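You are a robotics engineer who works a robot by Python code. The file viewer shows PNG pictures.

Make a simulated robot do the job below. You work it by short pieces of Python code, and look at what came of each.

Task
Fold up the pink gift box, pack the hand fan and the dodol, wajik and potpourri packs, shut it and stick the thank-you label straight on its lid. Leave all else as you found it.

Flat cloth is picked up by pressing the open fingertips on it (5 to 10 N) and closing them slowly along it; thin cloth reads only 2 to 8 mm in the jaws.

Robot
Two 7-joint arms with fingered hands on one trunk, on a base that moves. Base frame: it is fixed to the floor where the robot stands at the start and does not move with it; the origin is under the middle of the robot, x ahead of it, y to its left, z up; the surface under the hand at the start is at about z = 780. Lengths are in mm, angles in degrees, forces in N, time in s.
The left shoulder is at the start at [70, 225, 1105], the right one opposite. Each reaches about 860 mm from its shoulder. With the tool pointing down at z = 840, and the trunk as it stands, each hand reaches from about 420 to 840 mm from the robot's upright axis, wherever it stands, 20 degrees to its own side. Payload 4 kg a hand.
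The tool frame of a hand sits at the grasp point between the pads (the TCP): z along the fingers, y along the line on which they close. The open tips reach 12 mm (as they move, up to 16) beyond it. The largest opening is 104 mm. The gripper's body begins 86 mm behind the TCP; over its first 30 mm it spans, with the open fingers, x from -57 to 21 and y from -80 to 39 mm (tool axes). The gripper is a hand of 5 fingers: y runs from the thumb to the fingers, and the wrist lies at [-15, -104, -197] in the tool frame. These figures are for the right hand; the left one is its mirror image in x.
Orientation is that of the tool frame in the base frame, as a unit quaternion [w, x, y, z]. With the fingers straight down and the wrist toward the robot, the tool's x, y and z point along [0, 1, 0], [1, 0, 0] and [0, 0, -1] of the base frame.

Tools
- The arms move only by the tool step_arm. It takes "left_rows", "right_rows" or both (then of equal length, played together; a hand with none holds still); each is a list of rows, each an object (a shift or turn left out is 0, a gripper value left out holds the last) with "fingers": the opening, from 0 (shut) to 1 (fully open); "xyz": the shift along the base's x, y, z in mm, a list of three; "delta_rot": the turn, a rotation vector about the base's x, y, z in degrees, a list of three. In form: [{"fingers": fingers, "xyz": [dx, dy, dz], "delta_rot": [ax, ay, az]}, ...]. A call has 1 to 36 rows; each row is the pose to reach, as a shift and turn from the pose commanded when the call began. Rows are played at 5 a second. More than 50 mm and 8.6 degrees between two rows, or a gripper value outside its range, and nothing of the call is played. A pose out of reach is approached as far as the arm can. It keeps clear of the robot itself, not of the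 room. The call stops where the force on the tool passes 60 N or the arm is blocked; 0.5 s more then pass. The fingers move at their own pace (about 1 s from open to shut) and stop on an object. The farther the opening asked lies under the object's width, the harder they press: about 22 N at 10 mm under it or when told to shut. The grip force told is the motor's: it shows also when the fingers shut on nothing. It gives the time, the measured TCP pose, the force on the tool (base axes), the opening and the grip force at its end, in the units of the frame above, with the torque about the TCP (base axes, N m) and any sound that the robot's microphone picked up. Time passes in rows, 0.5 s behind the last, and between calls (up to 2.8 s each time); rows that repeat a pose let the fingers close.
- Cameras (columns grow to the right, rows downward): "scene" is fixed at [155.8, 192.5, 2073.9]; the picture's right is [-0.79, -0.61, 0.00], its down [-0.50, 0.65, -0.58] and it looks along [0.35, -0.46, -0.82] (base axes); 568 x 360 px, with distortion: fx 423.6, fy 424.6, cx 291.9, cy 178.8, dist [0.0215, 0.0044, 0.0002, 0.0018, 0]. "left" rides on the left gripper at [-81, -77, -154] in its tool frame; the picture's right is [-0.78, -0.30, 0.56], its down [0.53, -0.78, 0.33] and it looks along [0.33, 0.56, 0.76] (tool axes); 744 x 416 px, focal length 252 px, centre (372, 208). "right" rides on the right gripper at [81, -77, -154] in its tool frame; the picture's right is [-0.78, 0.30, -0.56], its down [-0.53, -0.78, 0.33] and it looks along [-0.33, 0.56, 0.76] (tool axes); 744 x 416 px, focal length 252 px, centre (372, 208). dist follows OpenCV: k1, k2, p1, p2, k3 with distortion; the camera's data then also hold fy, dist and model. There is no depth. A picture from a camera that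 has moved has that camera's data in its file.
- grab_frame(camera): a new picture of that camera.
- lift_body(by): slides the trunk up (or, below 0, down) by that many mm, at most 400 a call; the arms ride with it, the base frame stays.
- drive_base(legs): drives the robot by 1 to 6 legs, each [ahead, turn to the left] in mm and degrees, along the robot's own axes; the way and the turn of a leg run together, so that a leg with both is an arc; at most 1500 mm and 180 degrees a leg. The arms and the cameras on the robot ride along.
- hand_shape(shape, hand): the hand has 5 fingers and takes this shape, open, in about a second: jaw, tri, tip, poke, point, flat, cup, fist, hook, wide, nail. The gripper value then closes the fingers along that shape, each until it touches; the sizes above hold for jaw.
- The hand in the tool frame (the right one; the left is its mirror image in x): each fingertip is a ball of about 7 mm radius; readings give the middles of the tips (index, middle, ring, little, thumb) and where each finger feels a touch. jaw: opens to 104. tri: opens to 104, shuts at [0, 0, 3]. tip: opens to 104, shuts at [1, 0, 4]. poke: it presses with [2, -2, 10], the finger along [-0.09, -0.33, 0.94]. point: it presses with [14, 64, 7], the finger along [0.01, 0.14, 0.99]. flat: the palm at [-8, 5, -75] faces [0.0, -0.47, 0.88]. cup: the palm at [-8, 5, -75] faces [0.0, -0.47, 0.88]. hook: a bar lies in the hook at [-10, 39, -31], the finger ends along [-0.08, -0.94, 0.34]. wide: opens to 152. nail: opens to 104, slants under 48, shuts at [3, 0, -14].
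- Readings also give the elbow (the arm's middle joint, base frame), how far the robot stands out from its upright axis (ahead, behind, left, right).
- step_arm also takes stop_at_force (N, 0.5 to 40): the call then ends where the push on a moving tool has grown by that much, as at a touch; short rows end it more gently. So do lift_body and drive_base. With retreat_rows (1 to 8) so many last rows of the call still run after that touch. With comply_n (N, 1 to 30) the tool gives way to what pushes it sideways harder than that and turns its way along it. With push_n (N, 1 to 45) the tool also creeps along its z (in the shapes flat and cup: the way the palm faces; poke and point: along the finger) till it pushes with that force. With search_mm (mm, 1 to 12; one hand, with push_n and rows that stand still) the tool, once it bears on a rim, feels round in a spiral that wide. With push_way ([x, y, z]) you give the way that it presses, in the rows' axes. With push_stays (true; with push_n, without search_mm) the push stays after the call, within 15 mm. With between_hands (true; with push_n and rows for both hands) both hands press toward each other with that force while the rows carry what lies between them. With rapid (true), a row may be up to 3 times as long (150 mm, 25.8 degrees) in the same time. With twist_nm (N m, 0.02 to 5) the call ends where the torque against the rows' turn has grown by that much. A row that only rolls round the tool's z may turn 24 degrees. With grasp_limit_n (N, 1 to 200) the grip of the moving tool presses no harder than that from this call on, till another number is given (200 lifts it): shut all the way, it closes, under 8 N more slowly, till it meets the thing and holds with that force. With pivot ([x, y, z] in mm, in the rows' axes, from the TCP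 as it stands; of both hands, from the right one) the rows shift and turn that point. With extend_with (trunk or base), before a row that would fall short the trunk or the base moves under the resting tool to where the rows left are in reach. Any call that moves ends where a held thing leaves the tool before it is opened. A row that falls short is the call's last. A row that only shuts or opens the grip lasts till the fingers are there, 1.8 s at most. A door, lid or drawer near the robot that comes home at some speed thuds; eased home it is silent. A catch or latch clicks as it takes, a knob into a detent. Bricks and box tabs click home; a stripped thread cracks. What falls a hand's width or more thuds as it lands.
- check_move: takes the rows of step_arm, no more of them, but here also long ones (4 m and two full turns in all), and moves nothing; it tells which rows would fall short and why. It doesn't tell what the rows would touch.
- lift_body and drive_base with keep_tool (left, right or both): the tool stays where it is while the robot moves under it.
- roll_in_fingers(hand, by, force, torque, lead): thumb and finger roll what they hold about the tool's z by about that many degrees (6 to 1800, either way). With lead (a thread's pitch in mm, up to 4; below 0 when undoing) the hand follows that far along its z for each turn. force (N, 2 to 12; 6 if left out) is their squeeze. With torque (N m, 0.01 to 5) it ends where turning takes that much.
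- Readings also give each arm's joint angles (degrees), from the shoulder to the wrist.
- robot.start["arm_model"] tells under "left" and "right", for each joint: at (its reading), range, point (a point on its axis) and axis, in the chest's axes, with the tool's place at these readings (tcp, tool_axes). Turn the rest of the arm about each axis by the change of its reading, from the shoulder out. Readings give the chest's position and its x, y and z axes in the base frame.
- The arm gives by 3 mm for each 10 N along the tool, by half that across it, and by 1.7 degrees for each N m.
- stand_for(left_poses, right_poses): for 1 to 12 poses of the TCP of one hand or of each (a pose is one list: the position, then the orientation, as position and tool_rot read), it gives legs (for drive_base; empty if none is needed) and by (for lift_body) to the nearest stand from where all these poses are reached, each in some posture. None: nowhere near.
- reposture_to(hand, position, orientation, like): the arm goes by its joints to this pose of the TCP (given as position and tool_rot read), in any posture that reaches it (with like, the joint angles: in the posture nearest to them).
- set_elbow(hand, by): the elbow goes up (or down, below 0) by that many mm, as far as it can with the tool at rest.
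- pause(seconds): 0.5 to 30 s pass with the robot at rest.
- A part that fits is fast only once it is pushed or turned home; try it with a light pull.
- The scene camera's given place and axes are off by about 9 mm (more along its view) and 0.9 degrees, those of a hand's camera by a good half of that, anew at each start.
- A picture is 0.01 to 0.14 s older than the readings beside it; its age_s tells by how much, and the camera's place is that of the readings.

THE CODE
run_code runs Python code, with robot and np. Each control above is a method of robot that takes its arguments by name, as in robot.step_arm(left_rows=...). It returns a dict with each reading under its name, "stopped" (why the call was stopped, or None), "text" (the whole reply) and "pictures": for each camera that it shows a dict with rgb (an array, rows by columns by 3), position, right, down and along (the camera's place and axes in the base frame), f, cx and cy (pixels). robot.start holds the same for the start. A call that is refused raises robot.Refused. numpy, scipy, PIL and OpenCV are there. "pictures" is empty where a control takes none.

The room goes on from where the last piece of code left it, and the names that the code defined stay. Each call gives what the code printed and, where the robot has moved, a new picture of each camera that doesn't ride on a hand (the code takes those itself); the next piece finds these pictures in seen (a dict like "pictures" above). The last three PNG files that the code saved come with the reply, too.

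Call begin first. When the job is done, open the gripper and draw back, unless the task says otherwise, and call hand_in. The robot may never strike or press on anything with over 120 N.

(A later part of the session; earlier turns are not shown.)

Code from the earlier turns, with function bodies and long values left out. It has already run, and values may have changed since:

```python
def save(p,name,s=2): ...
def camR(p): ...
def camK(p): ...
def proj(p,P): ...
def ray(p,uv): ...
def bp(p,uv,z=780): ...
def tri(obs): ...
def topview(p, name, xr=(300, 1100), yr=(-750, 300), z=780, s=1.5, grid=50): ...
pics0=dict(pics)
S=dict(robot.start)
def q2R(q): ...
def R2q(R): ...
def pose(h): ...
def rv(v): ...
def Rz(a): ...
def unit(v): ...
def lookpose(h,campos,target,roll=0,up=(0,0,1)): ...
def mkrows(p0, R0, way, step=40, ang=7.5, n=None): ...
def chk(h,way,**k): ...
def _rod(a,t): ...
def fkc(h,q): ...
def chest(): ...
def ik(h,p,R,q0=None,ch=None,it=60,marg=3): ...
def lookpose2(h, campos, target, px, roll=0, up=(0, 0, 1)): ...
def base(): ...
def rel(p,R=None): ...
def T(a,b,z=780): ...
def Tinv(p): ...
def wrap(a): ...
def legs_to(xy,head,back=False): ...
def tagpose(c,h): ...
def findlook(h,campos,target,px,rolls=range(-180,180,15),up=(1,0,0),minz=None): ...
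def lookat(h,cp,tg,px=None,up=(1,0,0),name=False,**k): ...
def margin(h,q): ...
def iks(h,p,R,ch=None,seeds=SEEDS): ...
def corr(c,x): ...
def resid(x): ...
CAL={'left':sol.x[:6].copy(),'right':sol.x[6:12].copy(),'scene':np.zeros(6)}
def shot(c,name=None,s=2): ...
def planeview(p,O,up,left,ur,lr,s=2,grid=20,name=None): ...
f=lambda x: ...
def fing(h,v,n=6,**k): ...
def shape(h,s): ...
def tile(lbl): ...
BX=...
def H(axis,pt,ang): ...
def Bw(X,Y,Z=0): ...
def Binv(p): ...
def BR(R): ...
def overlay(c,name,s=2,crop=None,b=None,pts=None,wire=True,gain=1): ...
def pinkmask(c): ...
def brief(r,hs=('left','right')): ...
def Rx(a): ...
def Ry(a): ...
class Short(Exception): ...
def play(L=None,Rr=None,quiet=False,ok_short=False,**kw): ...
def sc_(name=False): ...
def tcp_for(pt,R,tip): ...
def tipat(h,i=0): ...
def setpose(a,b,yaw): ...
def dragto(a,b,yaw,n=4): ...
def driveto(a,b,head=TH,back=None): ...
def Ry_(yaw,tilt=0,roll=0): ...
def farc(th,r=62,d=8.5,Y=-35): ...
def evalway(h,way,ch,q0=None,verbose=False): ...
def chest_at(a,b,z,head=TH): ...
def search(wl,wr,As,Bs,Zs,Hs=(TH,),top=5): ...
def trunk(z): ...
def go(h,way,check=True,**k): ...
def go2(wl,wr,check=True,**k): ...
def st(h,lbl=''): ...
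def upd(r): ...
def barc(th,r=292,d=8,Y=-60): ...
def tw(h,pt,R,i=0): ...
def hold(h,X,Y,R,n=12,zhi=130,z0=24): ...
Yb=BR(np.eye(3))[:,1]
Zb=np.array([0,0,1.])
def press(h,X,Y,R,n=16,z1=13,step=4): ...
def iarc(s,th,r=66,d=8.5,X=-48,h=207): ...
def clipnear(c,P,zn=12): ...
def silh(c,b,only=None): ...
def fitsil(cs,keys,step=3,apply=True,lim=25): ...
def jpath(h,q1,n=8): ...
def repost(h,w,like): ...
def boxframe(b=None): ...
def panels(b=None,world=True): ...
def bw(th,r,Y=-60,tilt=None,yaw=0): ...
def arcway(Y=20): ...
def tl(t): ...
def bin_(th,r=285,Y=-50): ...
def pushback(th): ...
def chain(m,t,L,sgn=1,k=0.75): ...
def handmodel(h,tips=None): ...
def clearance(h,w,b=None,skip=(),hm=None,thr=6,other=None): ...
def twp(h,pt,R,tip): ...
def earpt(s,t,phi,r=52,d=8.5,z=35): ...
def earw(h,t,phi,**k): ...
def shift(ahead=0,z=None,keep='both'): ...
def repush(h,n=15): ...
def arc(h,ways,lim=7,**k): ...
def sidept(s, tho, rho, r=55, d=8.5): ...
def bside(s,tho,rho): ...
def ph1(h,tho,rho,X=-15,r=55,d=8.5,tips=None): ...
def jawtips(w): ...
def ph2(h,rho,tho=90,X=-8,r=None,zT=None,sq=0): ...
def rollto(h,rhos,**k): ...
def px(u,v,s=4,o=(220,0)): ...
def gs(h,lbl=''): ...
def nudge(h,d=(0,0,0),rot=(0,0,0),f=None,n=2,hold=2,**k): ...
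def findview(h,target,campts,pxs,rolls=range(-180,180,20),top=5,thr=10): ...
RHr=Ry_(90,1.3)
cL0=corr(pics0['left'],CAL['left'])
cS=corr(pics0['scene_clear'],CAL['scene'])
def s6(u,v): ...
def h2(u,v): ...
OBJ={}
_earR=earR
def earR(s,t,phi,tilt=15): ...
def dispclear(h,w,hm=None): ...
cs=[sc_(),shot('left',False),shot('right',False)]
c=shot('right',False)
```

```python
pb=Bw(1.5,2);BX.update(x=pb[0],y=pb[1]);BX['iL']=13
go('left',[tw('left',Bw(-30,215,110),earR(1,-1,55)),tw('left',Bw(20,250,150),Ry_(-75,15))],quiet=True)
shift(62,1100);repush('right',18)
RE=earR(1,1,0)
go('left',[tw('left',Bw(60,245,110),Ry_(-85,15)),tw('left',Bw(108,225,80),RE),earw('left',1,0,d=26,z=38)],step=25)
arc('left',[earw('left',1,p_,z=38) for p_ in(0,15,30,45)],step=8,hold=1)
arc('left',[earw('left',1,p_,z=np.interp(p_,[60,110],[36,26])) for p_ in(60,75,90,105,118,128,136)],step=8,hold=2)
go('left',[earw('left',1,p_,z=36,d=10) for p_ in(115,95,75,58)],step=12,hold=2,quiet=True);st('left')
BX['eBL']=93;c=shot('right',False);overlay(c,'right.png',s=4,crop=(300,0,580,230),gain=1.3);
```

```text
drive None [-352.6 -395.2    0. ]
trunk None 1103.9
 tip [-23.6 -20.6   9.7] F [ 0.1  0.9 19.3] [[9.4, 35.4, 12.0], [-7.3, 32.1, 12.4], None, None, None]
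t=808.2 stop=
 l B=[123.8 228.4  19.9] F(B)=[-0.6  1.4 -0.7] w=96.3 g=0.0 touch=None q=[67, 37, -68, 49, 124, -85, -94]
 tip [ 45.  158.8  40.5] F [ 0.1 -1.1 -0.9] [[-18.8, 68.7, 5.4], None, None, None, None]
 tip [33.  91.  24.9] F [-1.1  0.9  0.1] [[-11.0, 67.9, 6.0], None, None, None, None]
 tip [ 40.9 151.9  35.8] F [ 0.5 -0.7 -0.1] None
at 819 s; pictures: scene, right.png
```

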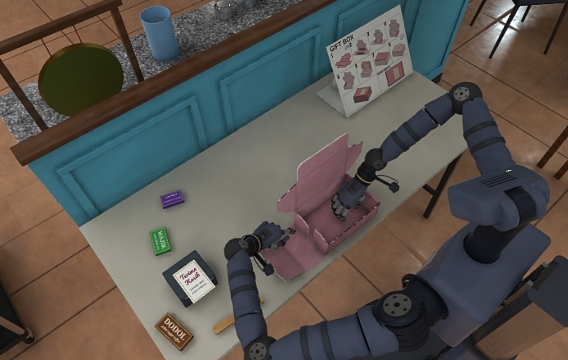

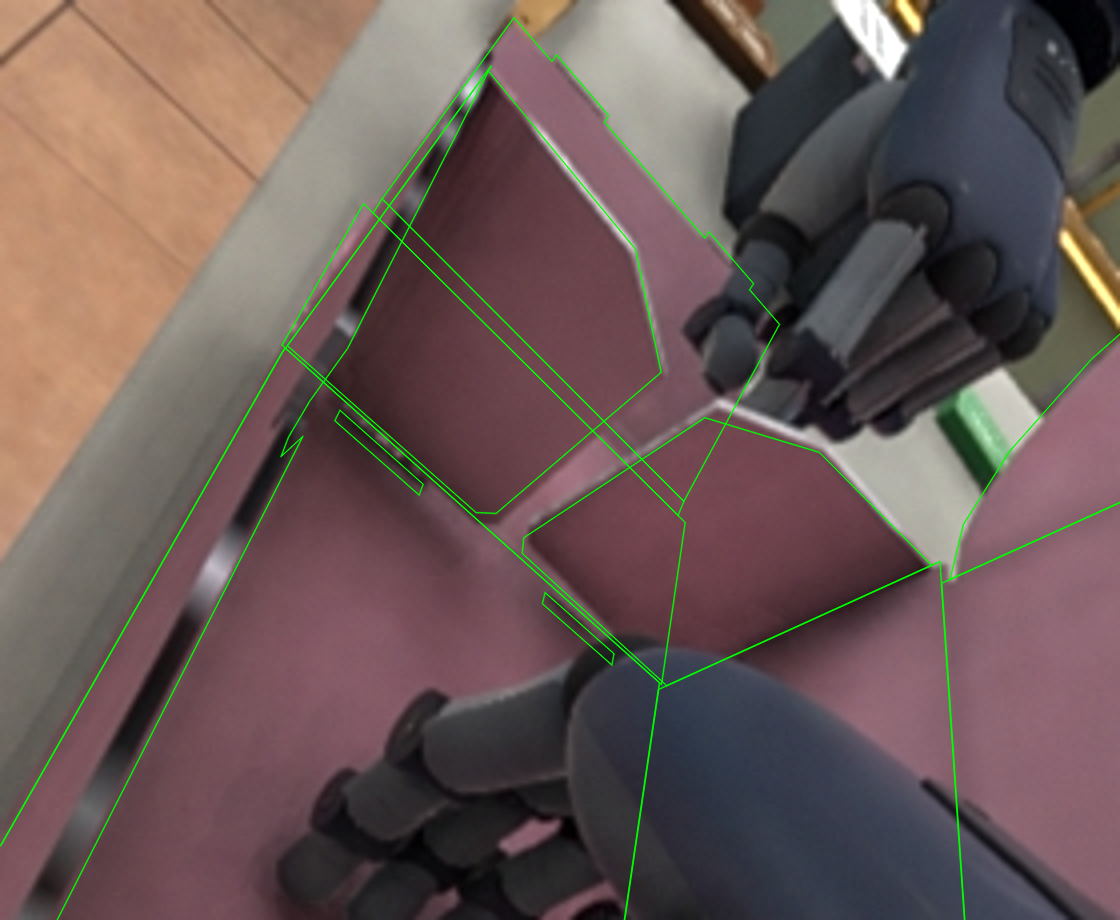

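```python
arc('left',[earw('left',1,p_,z=np.interp(p_,[60,110],[36,26])) for p_ in(75,95,115,130,138,144)],step=9,hold=2)
go('left',[earw('left',1,p_,z=36,d=10) for p_ in(120,98,78,60)],step=12,hold=2,quiet=True);st('left')
c=shot('right',False);overlay(c,'right.png',s=4,crop=(300,0,580,230),gain=1.3)
go('left',[tw('left',Bw(30,175,60),earR(1,1,58)),tw('left',Bw(10,230,120),Ry_(-85,24))],step=25,quiet=True)
shift(-45);repush('right',18)
W1=[tw('left',Bw(-15,325,70),Ry_(-85,24)),tw('left',Bw(-15,322,15),Ry_(-85,26)),ph1('left',0,24,r=62),ph1('left',30,45),ph1('left',90,50),ph1('left',90,102)]
print(chk('left',W1)[:150],[dispclear('left',w) for w in W1]);print(clearance('left',W1[1]),'|',clearance('left',W1[-1],bside(1,90,102),other=('right',pose('right'),None)))
print(Binv(W1[1][0]+W1[1][1]@[-86,-86,-166]),Binv(OBJ['fan pin']))
```

```text
tip [35.  82.9 23.1] F [-2.2  2.2  1.3] [[-10.5, 67.3, 5.6], None, None, None, None]
 tip [ 38.4 149.8  37.8] F [-0.5 -0.5  0.1] None
drive None [-397.7 -396.1    0. ]
 tip [-23.4 -21.1  10. ] F [ 1.  -0.6 18.2] [[9.9, 34.7, 12.1], [-6.9, 32.6, 12.2], None, None, None]
every row is in reach
left fingertips at the last pose, as now bent (base frame): [[489.0, -432.0, 867.0], [521.0, -356.0, 911.0], [538.0, -354.0, 915 [17, -4, 3, 57, 184, 203]
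 | idxT/iL:-0
[-105.1  521.1   99.5] [-62.6 375.4  16.1]
at 830 s; pictures: scene, right.png
```

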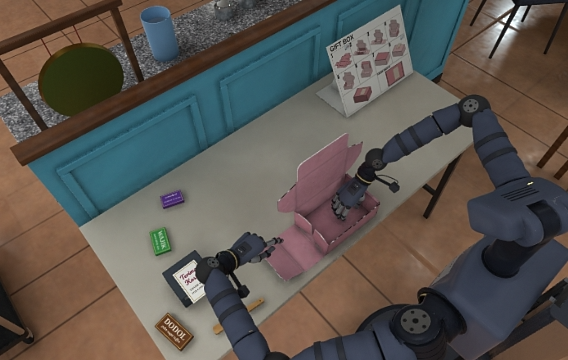

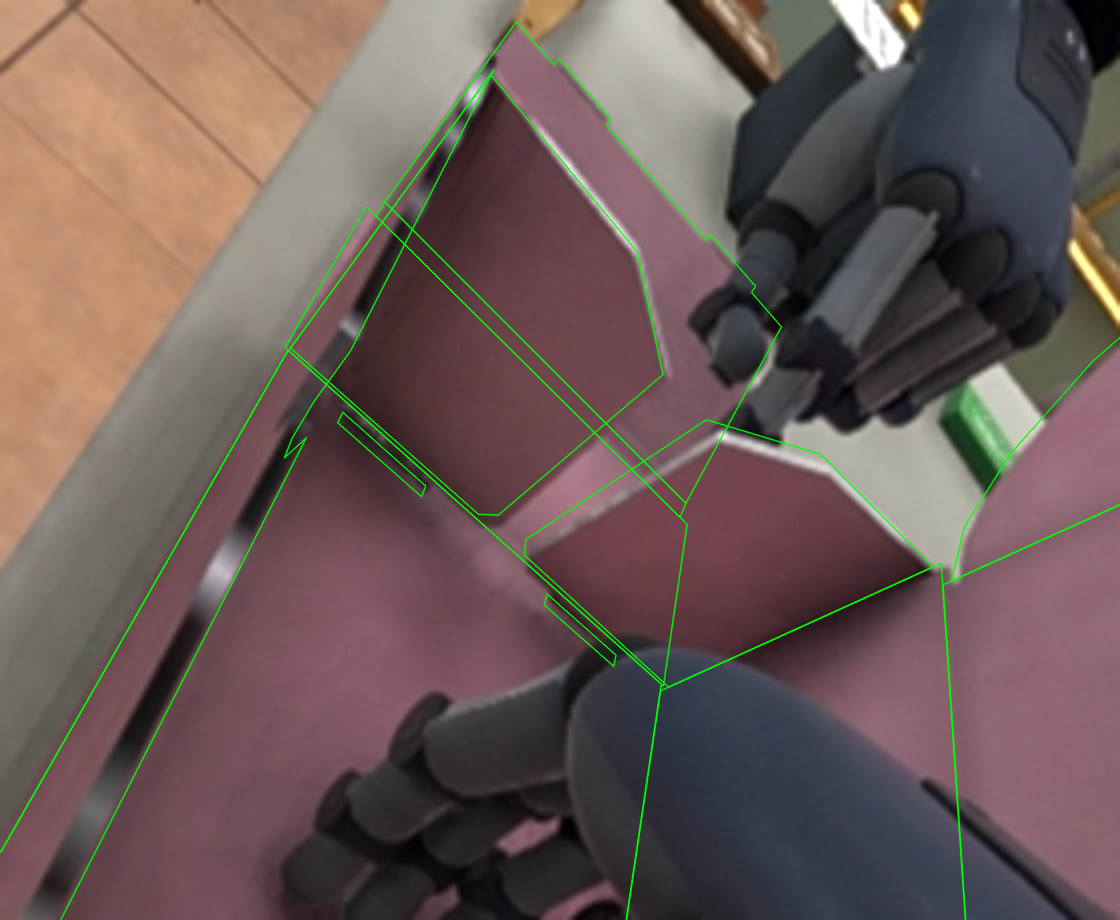

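```python
BX['eBL']=98
def fanclear(h,w):
    A,lb=handmodel(h);C=Tinv(w[0]+A[:,:3]@w[1].T);lo=np.array([30,-28,780]);hi=np.array([75,185,798])
    return round(float((np.linalg.norm(C-np.clip(C,lo,hi),axis=1)-A[:,3]).min()))
def ph1b(h,tho,rho,r=55,d=8.5,X=-12,tilt=None):
    s=1 if h=='left' else -1;Y,Z=sidept(s,tho,rho,r,d);R=Ry_(-s*80,tilt if tilt is not None else np.interp(tho+rho,[30,75,120,190],[15,28,25,5]))
    return tw(h,Bw(X,Y,Z),R)
RE=Ry_(-80,15)
W0=[tw('left',Bw(-12,305,90),RE),tw('left',Bw(-12,305,14),RE),tw('left',Bw(-12,282,13),RE)]
W1=[ph1b('left',0,22,r=68),ph1b('left',3,34,r=66),ph1b('left',10,42,r=63),ph1b('left',20,45,r=59),ph1b('left',32,46)]
for w in W0+W1: print(dispclear('left',w),fanclear('left',w),clearance('left',w,thr=3),Binv(w[0]+w[1]@np.array(S['left_fingertips'][0])))
assert min(min(dispclear('left',w),fanclear('left',w)) for w in W0+W1)>12
go('left',W0[:2],step=20,quiet=True)
arc('left',W0[2:]+W1,step=7,hold=1)
arc('left',[ph1b('left',a,48) for a in(44,56,68)],step=8,hold=1)
c=shot('right',False);overlay(c,'right.png',s=3,crop=(280,0,620,260),b=bside(1,66,52),gain=1.3);
```

```text
53 86  [-12. 305.  90.]
15 21  [-12. 305.  14.]
23 31 idx/iL:-1 idxT/iL:-1 [-12. 282.  13.]
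28 35 idx/iL:-9 idxT/iL:-9 [-12.  277.1  20.4]
41 48 idxT/iL:-1 [-12.  268.3  41.2]
51 65  [-12.  254.2  63.9]
63 85  [-12.  236.8  84.5]
78 108  [-12.  215.2 103.2]
 tip [-10.3 217.  106. ] F [-0.7  0.7 -0.2] [[-17.1, 65.7, 5.2], None, None, None, None]
 tip [-12.5 134.1 138.6] F [0.5 0.7 0.1] [[-19.0, 67.9, 4.2], None, None, None, None]
at 842 s; pictures: scene, right.png
```

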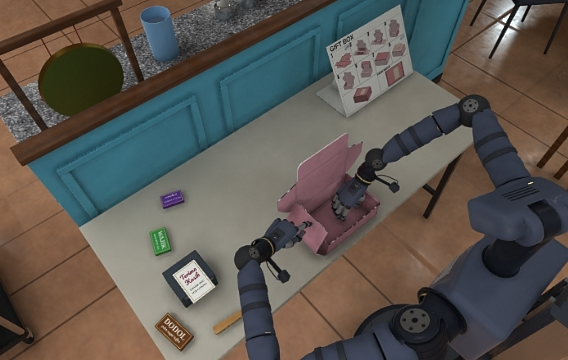

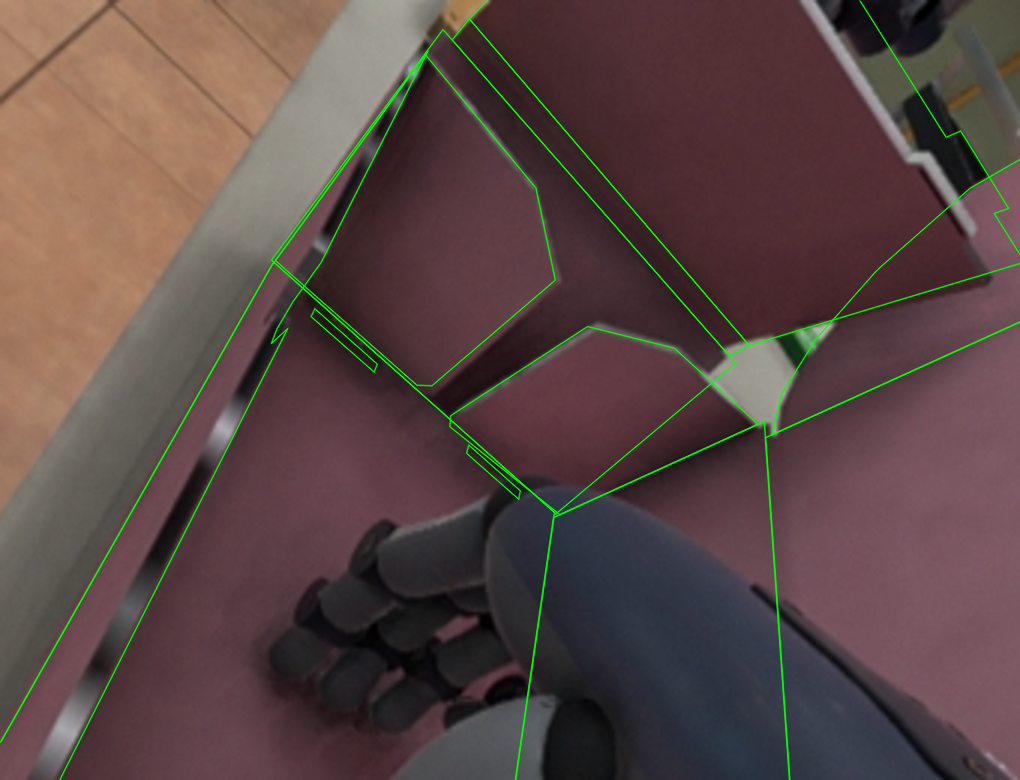

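```python
arc('left',[ph1b('left',*a) for a in((78,52),(86,58),(90,68),(90,80),(90,92),(90,102),(90,110))],step=7,hold=1)
c=shot('right',False);overlay(c,'right.png',s=2.5,crop=(240,0,620,300),b=bside(1,90,110),gain=1.3)
go('left',[ph1b('left',90,100,d=12),ph1b('left',85,70,d=14),ph1b('left',70,55,d=20),tw('left',Bw(-15,200,165),Ry_(-85,25))],step=14,quiet=True,hold=2);st('left')
BX.update(oL=71,sL=35,iL=35)
cs=[sc_(),shot('left',False),shot('right',False)];fitsil(cs,['oL','iL'],step=4);fitsil(cs,['x','y','yaw'],step=2)
overlay(cs[1],'left.png',s=2,gain=1.2)
go('left',[tw('left',Bw(-15,250,185),Ry_(-88,35))],quiet=True);shape('left','jaw')
W2=[ph2('left',70,50)]+[ph2('left',r_) for r_ in(70,95,135,160,180)]
print(S['left_joint angles']);print(chk('left',W2)[:200]);print([dispclear('left',w) for w in W2]);print(evalway('left',W2,chest(),S['left_joint angles']))
print([clearance('left',w,bside(1,90,r_),hm=handmodel('left',jawtips(w[2]*104)),thr=-3,other=('right',pose('right'),None)) for w,r_ in zip(W2[1:],(70,95,135,160,180))])
```

```text
tip [-11.5  59.3  79.8] F [ 0.1 -0.3  3.9] [[-14.2, 61.3, 4.2], None, None, None, None]
 tip [-16.2 200.7 162.5] F [-0.2 -0.5 -0.4] None
fit {'oL': 58.5, 'iL': 26.3} 14911 11349
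fit {'x': 487.0, 'y': -494.1, 'yaw': -12.3} 11349 9454
[62.9, 63.6, -62.1, 72.6, 149.9, -84.1, -88.4]
every row is in reach
left fingertips at the last pose, as now bent (base frame): [[487.0, -433.0, 807.0], [505.0, -431.0, 806.0], [520.0, -438.0, 809.0], [538.0, -436.0, 825.0], [516.0, -323.0, 810.0
[20, 82, 112, 163, 198, 223]
(np.float64(3.418544001072462), np.float64(956.5770821255215))
['', '', '', '', 'midT/eBL:-4 ringT/eBL:-4']
at 852 s; pictures: scene, right.png, left.png
```

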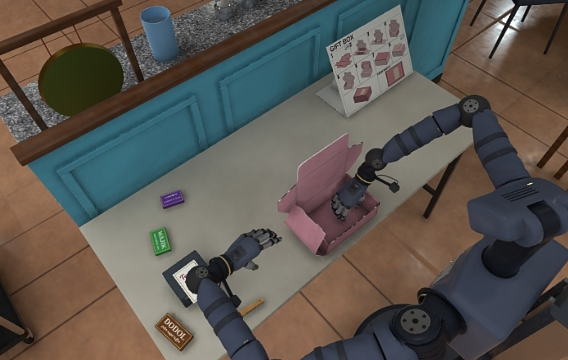

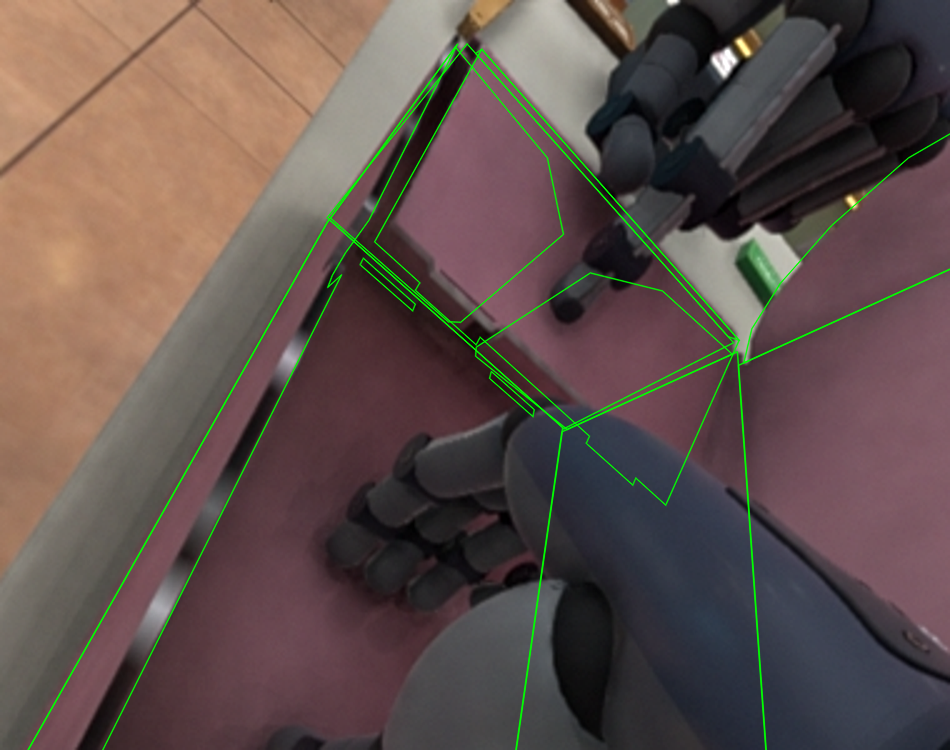

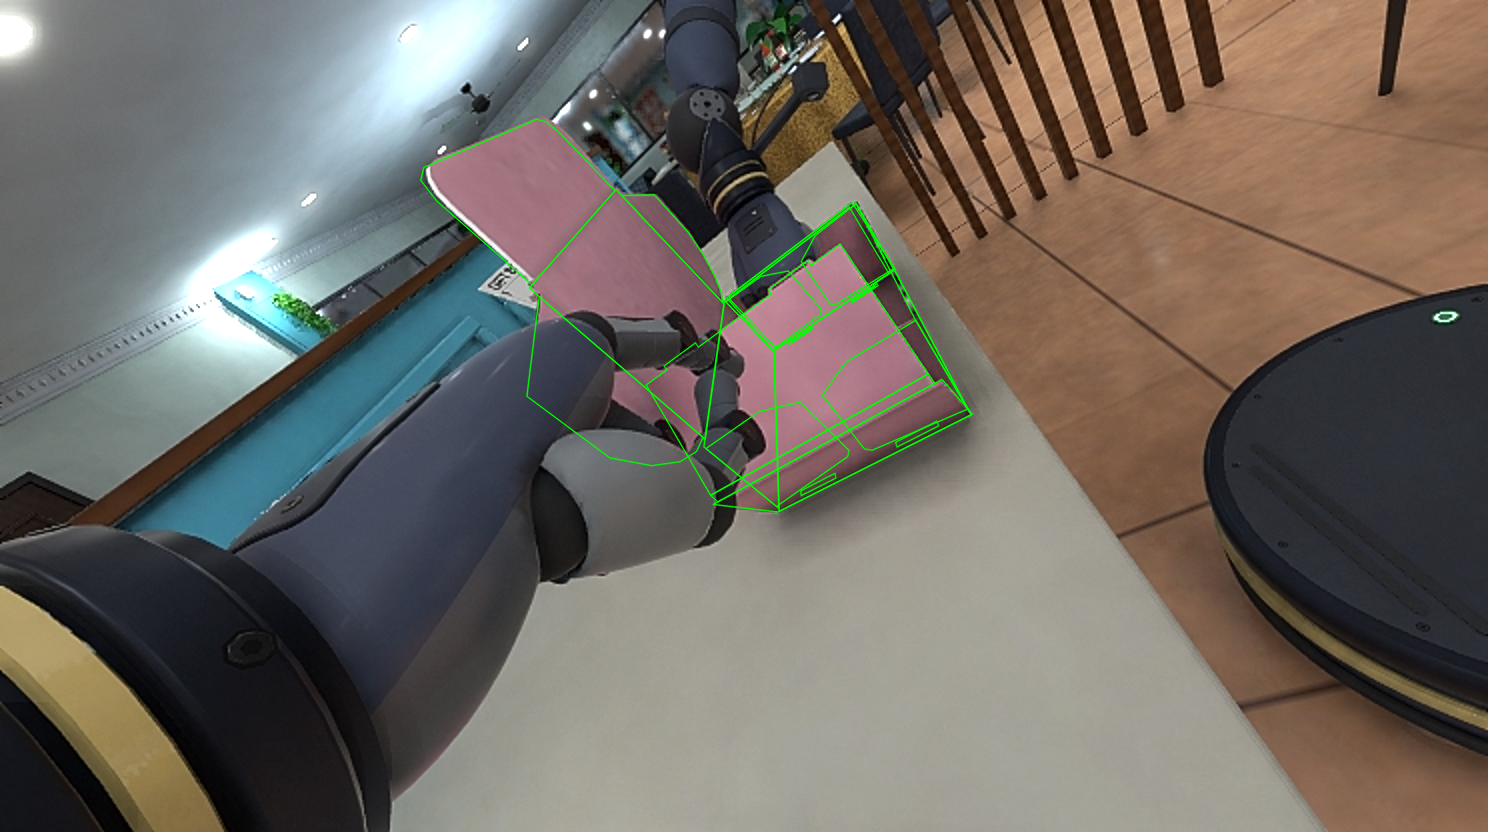

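```python
def ph2a(h,tho,rho,d=8.5,ref=80):
    s=1 if h=='left' else -1;w=ph2(h,ref);r=np.interp(ref,[56,120,180],[56,52,56])
    dP=np.array(sidept(1,tho,rho,r,d))-np.array(sidept(1,90,ref,r))
    return (w[0]+Rz(BX['yaw'])@np.array([0,s*dP[0],dP[1]]),w[1],w[2])
WA=[ph2a('left',58,61,d=26),ph2a('left',62,62),ph2a('left',72,65),ph2a('left',82,70),ph2a('left',88,75),ph2('left',80)]
for w,a in zip(WA,((58,61),(62,62),(72,65),(82,70),(88,75),(90,80))): print(dispclear('left',w),clearance('left',w,bside(1,*a),hm=handmodel('left',jawtips(w[2]*104)),thr=3))
assert min(dispclear('left',w) for w in WA)>20
go('left',[(WA[0][0]+Zb*30+Yb*10,WA[0][1],WA[0][2]),WA[0]],step=20,quiet=True,hold=2);st('left')
arc('left',WA[1:],step=9,hold=1)
rollto('left',[91,102,112,121,130,138,146,153])
c=shot('right',False);overlay(c,'right.png',s=3,crop=(280,0,620,260),wire=False,gain=1.4);
```

```text
51 
55 midT/iL:-1 idxT/iL:0
70 midT/iL:-1 idxT/iL:0
84 midT/iL:-1 idxT/iL:-0
92 midT/iL:-1 idxT/iL:-0
94 midT/iL:-1 idxT/iL:-0 thbT/oL:1 ringT/iL:3
 tip [-14.8 163.4 135.1] F [0.6 0.3 1. ] None
 tip [-13.   62.1 110.6] F [-0.4  2.8  1.2] [None, None, None, None, [-0.5, -43.3, 8.5]]
91 70.1 4.8 [1.  3.4 3.3] 
102 68.4 0.8 [0.7 1.2 2.2] 
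112 62.5 5.3 [-0.6  0.8  2. ] 
121 55.4 3.6 [-0.   2.4  3.1] 
130 47.6 4.1 [0.6 2.9 2.8] 
138 43.0 2.1 [1.2 1.9 2.5] 
146 39.1 4.5 [1.8 1.9 2.4] 
153 34.7 7.1 [0.6 4.2 1.9]
at 867 s; pictures: scene, right.png
```

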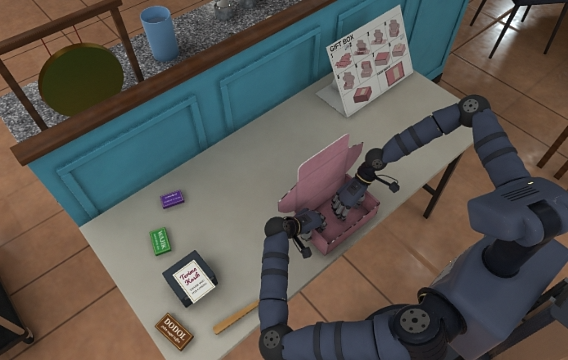

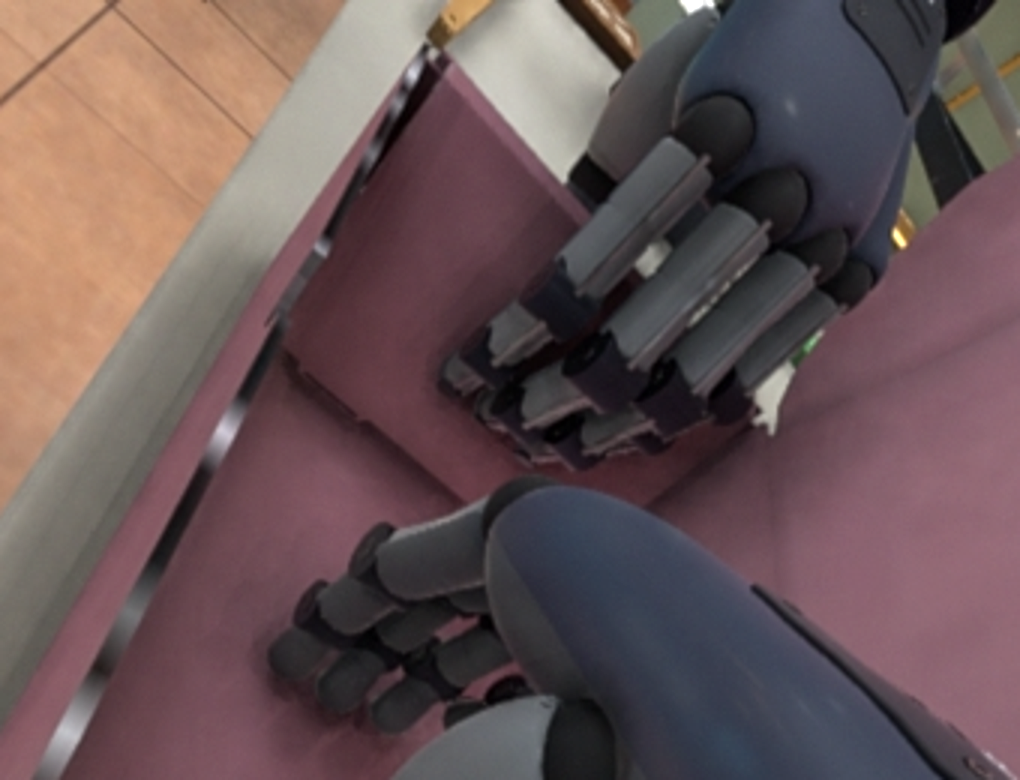

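```python
gs('left')
nudge('left',(0,0.5,-7),(5,0,0),n=3,stop_at_force=12)
nudge('left',(0,3,0.5),(-2,0,0),f=0.24,stop_at_force=15)
nudge('left',(0,2.5,1),(-4,0,0),f=0,stop_at_force=15)
for i in range(3):
    nudge('left',(0,2.0,0.8),(-4,0,0),f=0,stop_at_force=15)
    if S['left_grip_width']<11: break
```

```text
[ -7.7 107.1  40.9] w 34.7 g 7.1 F [0.6 4.2 1.9] M [ 0.1 -0.  -0. ] []
 [ -7.7 105.6  34. ] w 33.0 g 0.7 F [-0.1  0.7  2.3] M [-0. -0. -0.] []
 [ -8.4 109.7  32.6] w 27.1 g 6.0 F [0.5 3.3 2.2] M [0. 0. 0.] []
 [ -7.9 110.8  32.3] w 22.0 g 22.1 F [ 0.2  2.8 -0.1] M [ 0.1 -0.1 -0.1] []
 [ -7.  113.8  32.8] w 21.0 g 21.6 F [-0.4  1.3  0.6] M [ 0.2  0.  -0.1] []
 [ -7.3 114.8  34.9] w 20.7 g 22.1 F [-0.9  0.5 -1.8] M [ 0.2 -0.  -0.2] []
 [ -8.5 115.9  34.6] w 17.1 g 21.8 F [ 1.3 -1.8 -3.4] M [ 0.2  0.1 -0.1] []
at 875 s; pictures: scene
```

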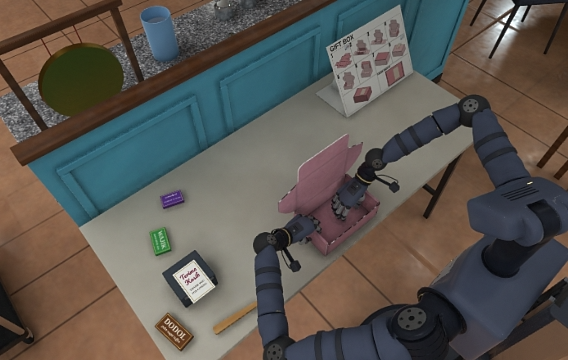

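```python
for i in range(3):
    nudge('left',(0,2.0,0.3),(-2.5,0,0),f=0,stop_at_force=15)
    if S['left_grip_width']<11: break
st('right');print(np.degrees(np.arccos(-pose('left')[1][2,2])),S['left_touch'])
c=shot('right',False);overlay(c,'right.png',s=3,crop=(280,0,620,260),wire=False,gain=1.4);
```

```text
[ -8.2 119.   36.8] w 13.5 g 21.8 F [-1.6 -3.9 -2.5] M [ 0.5  0.  -0.2] []
 [ -7.3 118.6  37.2] w 13.7 g 22.3 F [-2.  -6.9 -0.4] M [ 1.   0.1 -0.2] []
 [ -9.  120.   37.8] w 13.7 g 21.8 F [-2.2 -8.8  1. ] M [ 1.3  0.1 -0.2] []
 tip [-21.7 -19.1  10.6] F [ 3.   5.2 18.1] [[10.3, 35.6, 11.3], [-7.3, 30.8, 12.4], None, None, None]
29.40216977376068 [[-9.9, 25.3, -41.4], [10.5, 8.4, 1.4], None, [48.2, 23.0, -41.0], [-0.3, -12.2, 4.9]]
at 880 s; pictures: scene, right.png
```

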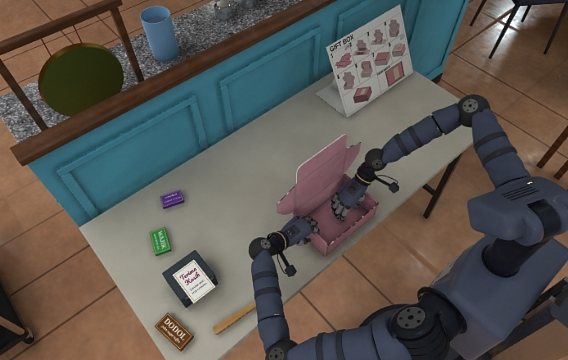

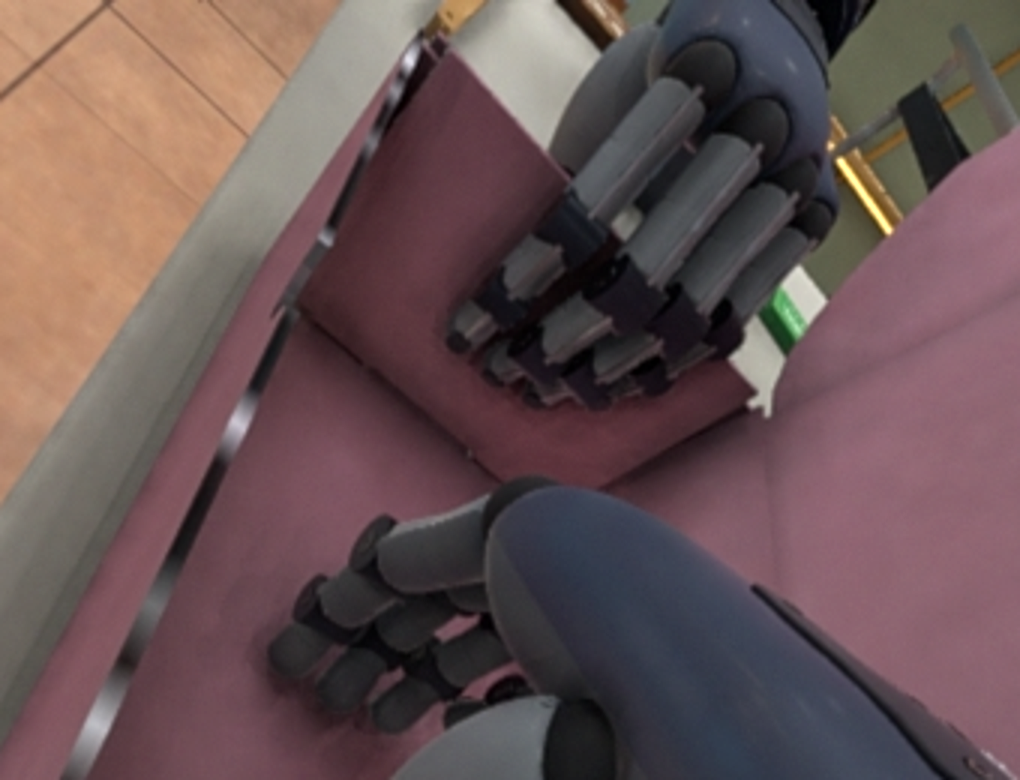

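```python
nudge('left',(0,-1.5,0),(7,0,0),f=0,stop_at_force=20)
for i in range(4):
    nudge('left',(0,-0.3,-0.8),(5,0,0),f=0,stop_at_force=15)
c=shot('right',False);overlay(c,'right.png',s=4,crop=(330,30,560,220),wire=False,gain=1.5);
```

```text
[ -8.4 122.5  38.6] w 11.7 g 22.0 F [-1.8  0.3 -0.2] M [ 0.4  0.  -0.1] []
 [ -8.1 122.8  38.4] w 8.8 g 22.1 F [-0.3  2.1 -0.8] M [ 0.1  0.  -0.1] []
 [ -7.8 122.2  38.1] w 5.7 g 22.3 F [-0.7  3.3  0.6] M [ 0.1  0.1 -0.1] []
 [ -7.5 122.   38.5] w 5.7 g 22.3 F [-4.   3.6  2. ] M [ 0.   0.  -0.1] []
 [ -8.7 120.   36.2] w 4.8 g 21.6 F [-2.2  4.1  4.4] M [ 0.1  0.  -0.1] []
at 887 s; pictures: scene, right.png
```

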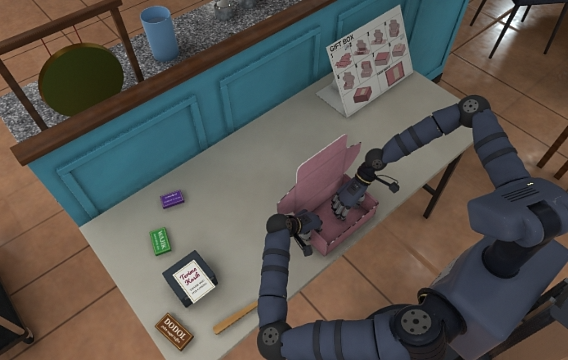

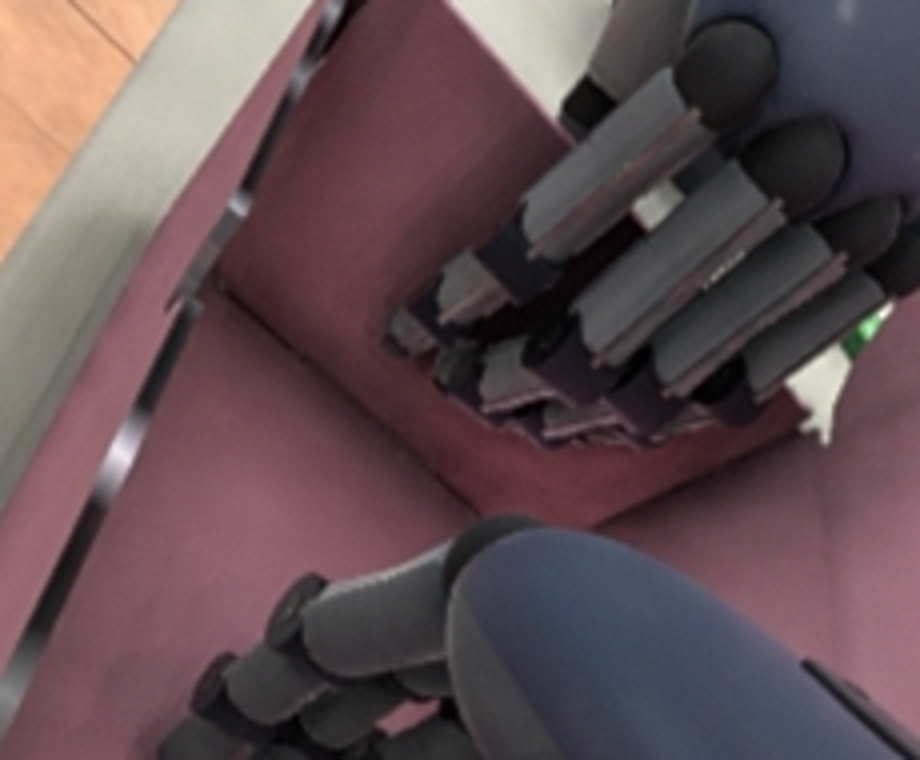

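```python
import inspect
print(BX)
print(OBJ)
print(pose('left'),pose('right'))
```

```text
{'x': 487.00495003034735, 'y': -494.0971942208007, 'yaw': -12.294198142000704, 'z': 781.5, 'F': 87.5, 'B': 87.39385730281325, 'eFL': 93, 'eFR': 90, 'eBL': 98, 'eBR': 90, 'lid': 0.9841170151488134, 'tuck': 0, 'fL': 0, 'fR': 0, 'oL': 58.52534055709839, 'oR': 90, 'sL': 35, 'sR': 90, 'iL': 26.34417200088501, 'iR': 90, 'pitch': 0}
{'disp back R': array([755.7, -98.2, 851.1]), 'disp back L': array([779.2,  16.2, 852.4]), 'disp front L': array([672.3,  37.6, 857.9]), 'disp front R': array([651.8, -75.2, 848.6]), 'lab back R': array([732.6, -72.7, 855.8]), 'lab back L': array([747.2,   1.3, 858.9]), 'lab front L': array([636.6,  23.9, 855.2]), 'lab front R': array([623.1, -50.9, 853.9]), 'dodol a': array([703.3,  82.9, 792. ]), 'dodol b': array([703.9, 131.6, 794.3]), 'dodol c': array([593.6, 133. , 795.5]), 'dodol d': array([595.2,  84. , 790.7]), 'waj a': array([ 925.4, -107.6,  795.1]), 'waj b': array([953.4, -64.7, 792.7]), 'waj c': array([875.1, -22.5, 790.7]), 'waj d': array([852.5, -65.3, 787.4]), 'fan pin': array([ 506.9, -112.5,  796.1])}
(array([ 504.1, -375. ,  816.2]), array([[ 1. , -0.2, -0. ],
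       [-0.2, -1. , -0.1],
       [ 0. ,  0.1, -1. ]])) (array([ 461.7, -540.8,  794.7]), array([[-1. ,  0.2,  0. ],
       [ 0.2,  1. , -0. ],
       [-0. , -0. , -1. ]]))
at 887 s; pictures: none, as the robot has not moved
```

```python
gs('left')
r=nudge('left',(0,0.7,-1.2),(4,0,0),f=0)
r=nudge('left',(0,0.7,-1.2),(0,0,0),f=0)
c=shot('left','l.png')
c2=shot('right','r.png')
```

```text
[ -8.7 120.   36.2] w 4.8 g 21.6 F [-2.2  4.1  4.4] M [ 0.1  0.  -0.1] []
 [ -8.8 119.7  36. ] w 4.7 g 22.1 F [-0.4  2.3  3.4] M [-0.1 -0.  -0.1] []
 [ -8.8 119.9  35.9] w 4.7 g 22.1 F [-0.5  1.2  4.3] M [-0.  -0.  -0.1] []
at 889 s; pictures: scene, l.png, r.png
```

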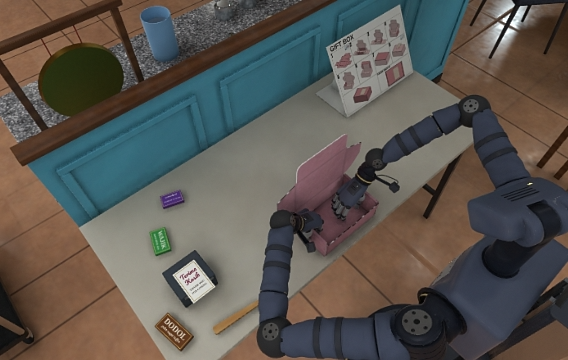

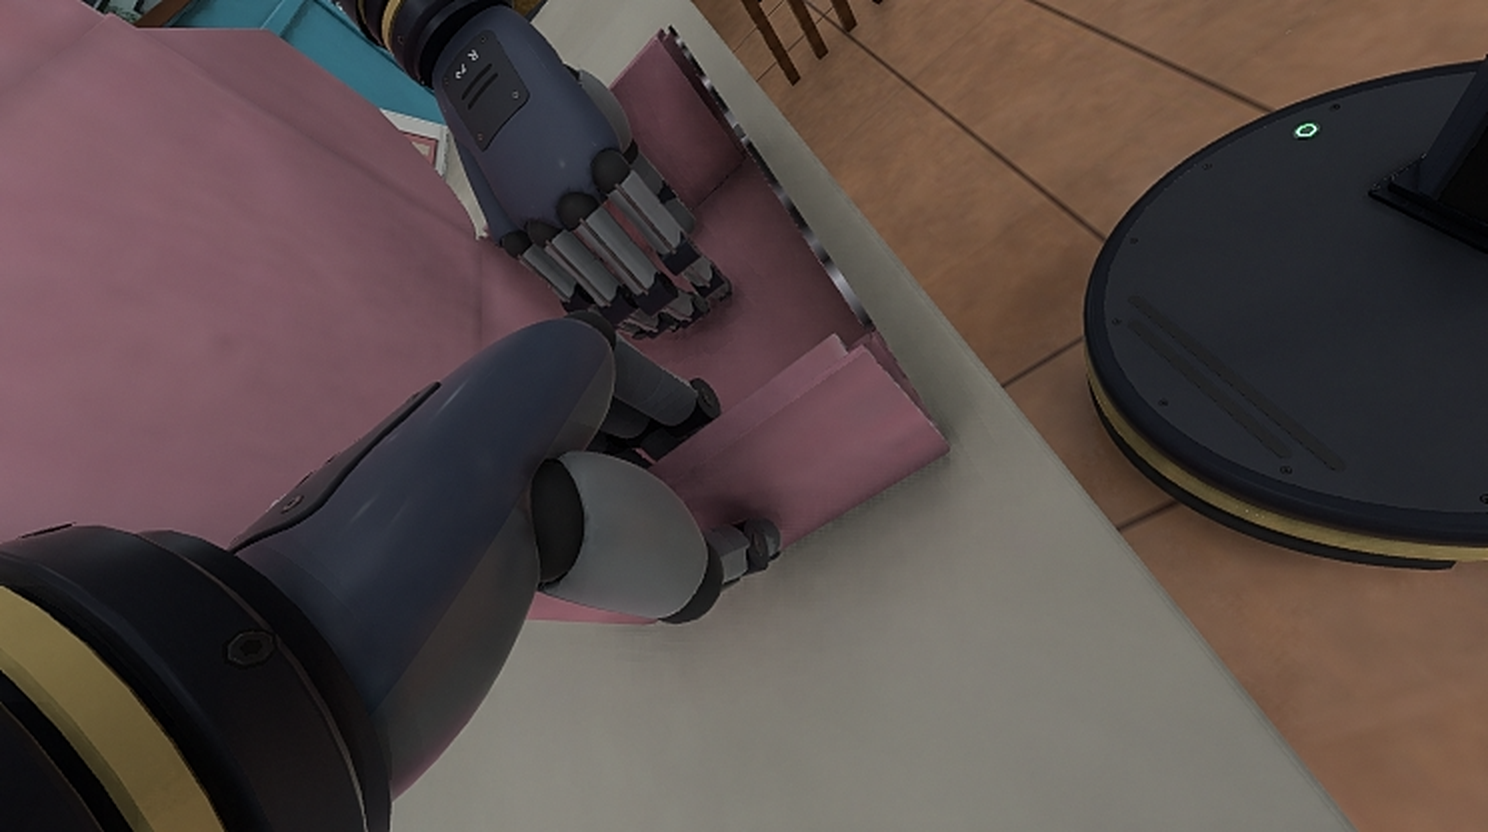

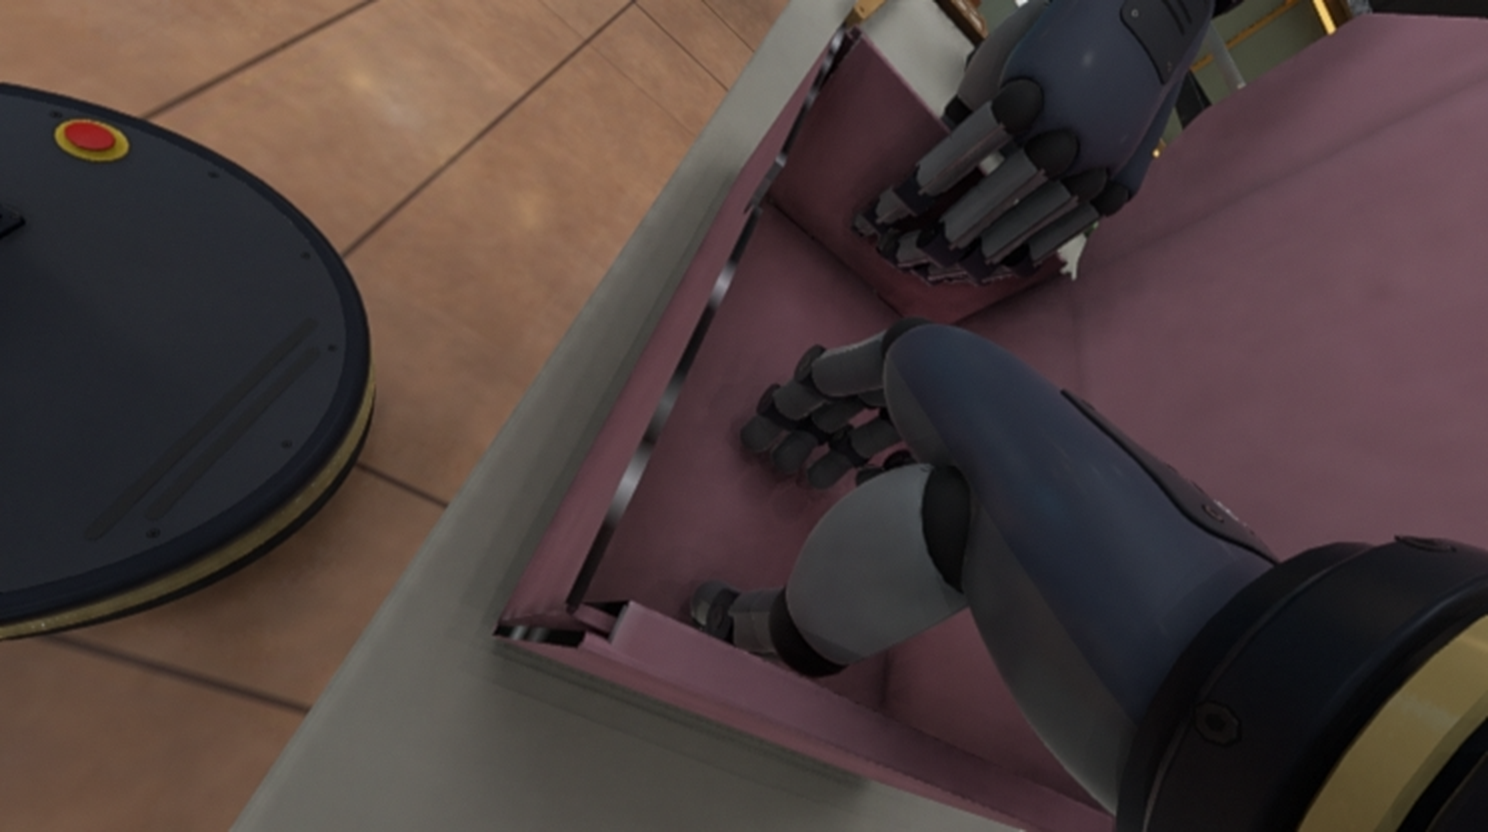

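```python
for i in range(3):
    r=nudge('left',(0,0.3,-1.5),(3,0,0),f=0)
    if 'click' in S['text'] or r['stopped']: print(r['stopped']);break
print(S['left_fingertips'],S['left_touch'])
c2=shot('right',False); overlay(c2,'r.png',s=5,crop=(360,0,560,180),wire=False,gain=1.8);
```

```text
t=889.8 stop=
 l B=[ -8.3 120.9  36. ] F(B)=[0.2 0.7 8. ] w=4.8 g=22.2 touch=[[-6.9, 3.1, 3.5], [12.0, 2.7, 2.5], [27.2, 1.9, -1.7], None, [0.5, -7.4, 2.7]] q=[67, 44, -74, 96, 99, -66, -48]
  heard: click, click
 [ -8.3 120.9  36. ] w 4.8 g 22.2 F [0.2 0.7 8. ] M [-0.1 -0.  -0.1] ['heard: click, click']
None
[[-6.3, 7.2, 2.9], [11.6, 7.1, 2.3], [27.6, 8.0, -2.0], [42.0, 10.8, -13.0], [-0.2, -11.2, 3.5]] [[-6.9, 3.1, 3.5], [12.0, 2.7, 2.5], [27.2, 1.9, -1.7], None, [0.5, -7.4, 2.7]]
at 890 s; pictures: scene, r.png
```

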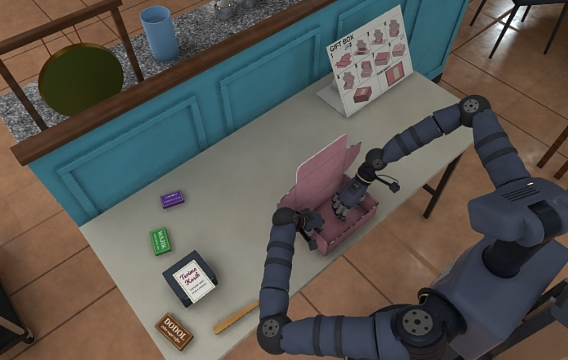

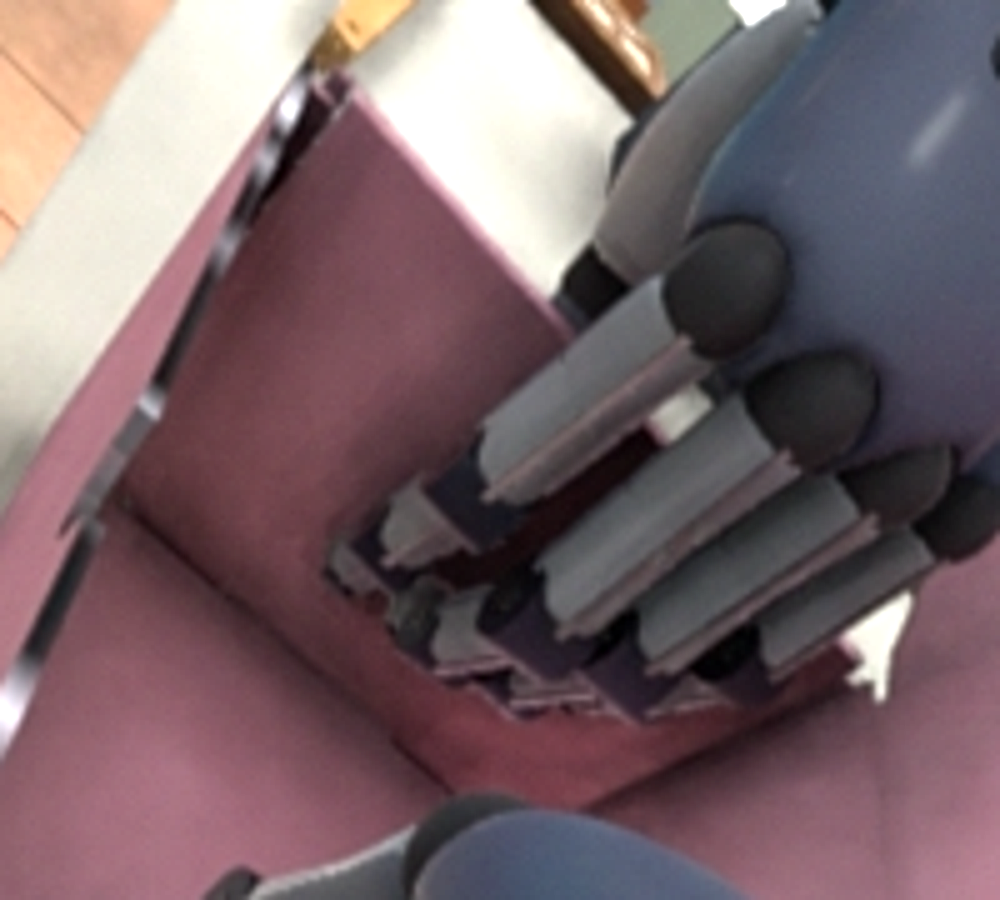

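```python
r=fing('left',0.4); gs('left')
p,R=pose('left')
go('left',(p+[0,0,80],R),step=15,stop_at_force=8)
c2=shot('right',False); overlay(c2,'r.png',s=2,wire=False,gain=1.4);
c=shot('left','l.png')
```

```text
t=893.8 stop=
 l B=[ -7.3 121.2  36.5] F(B)=[ 0.  -0.1 -0.5] w=40.3 g=0.1 touch=None q=[68, 44, -74, 96, 99, -67, -48]
 [ -7.3 121.2  36.5] w 40.3 g 0.1 F [ 0.  -0.1 -0.5] M [-0. -0.  0.] []
t=897.5 stop=
 l B=[ -9.8 123.  110.1] F(B)=[ 0.3 -0.6  0.3] w=40.3 g=0.0 touch=None q=[74, 44, -70, 98, 103, -74, -43]
at 897 s; pictures: scene, r.png, l.png
```

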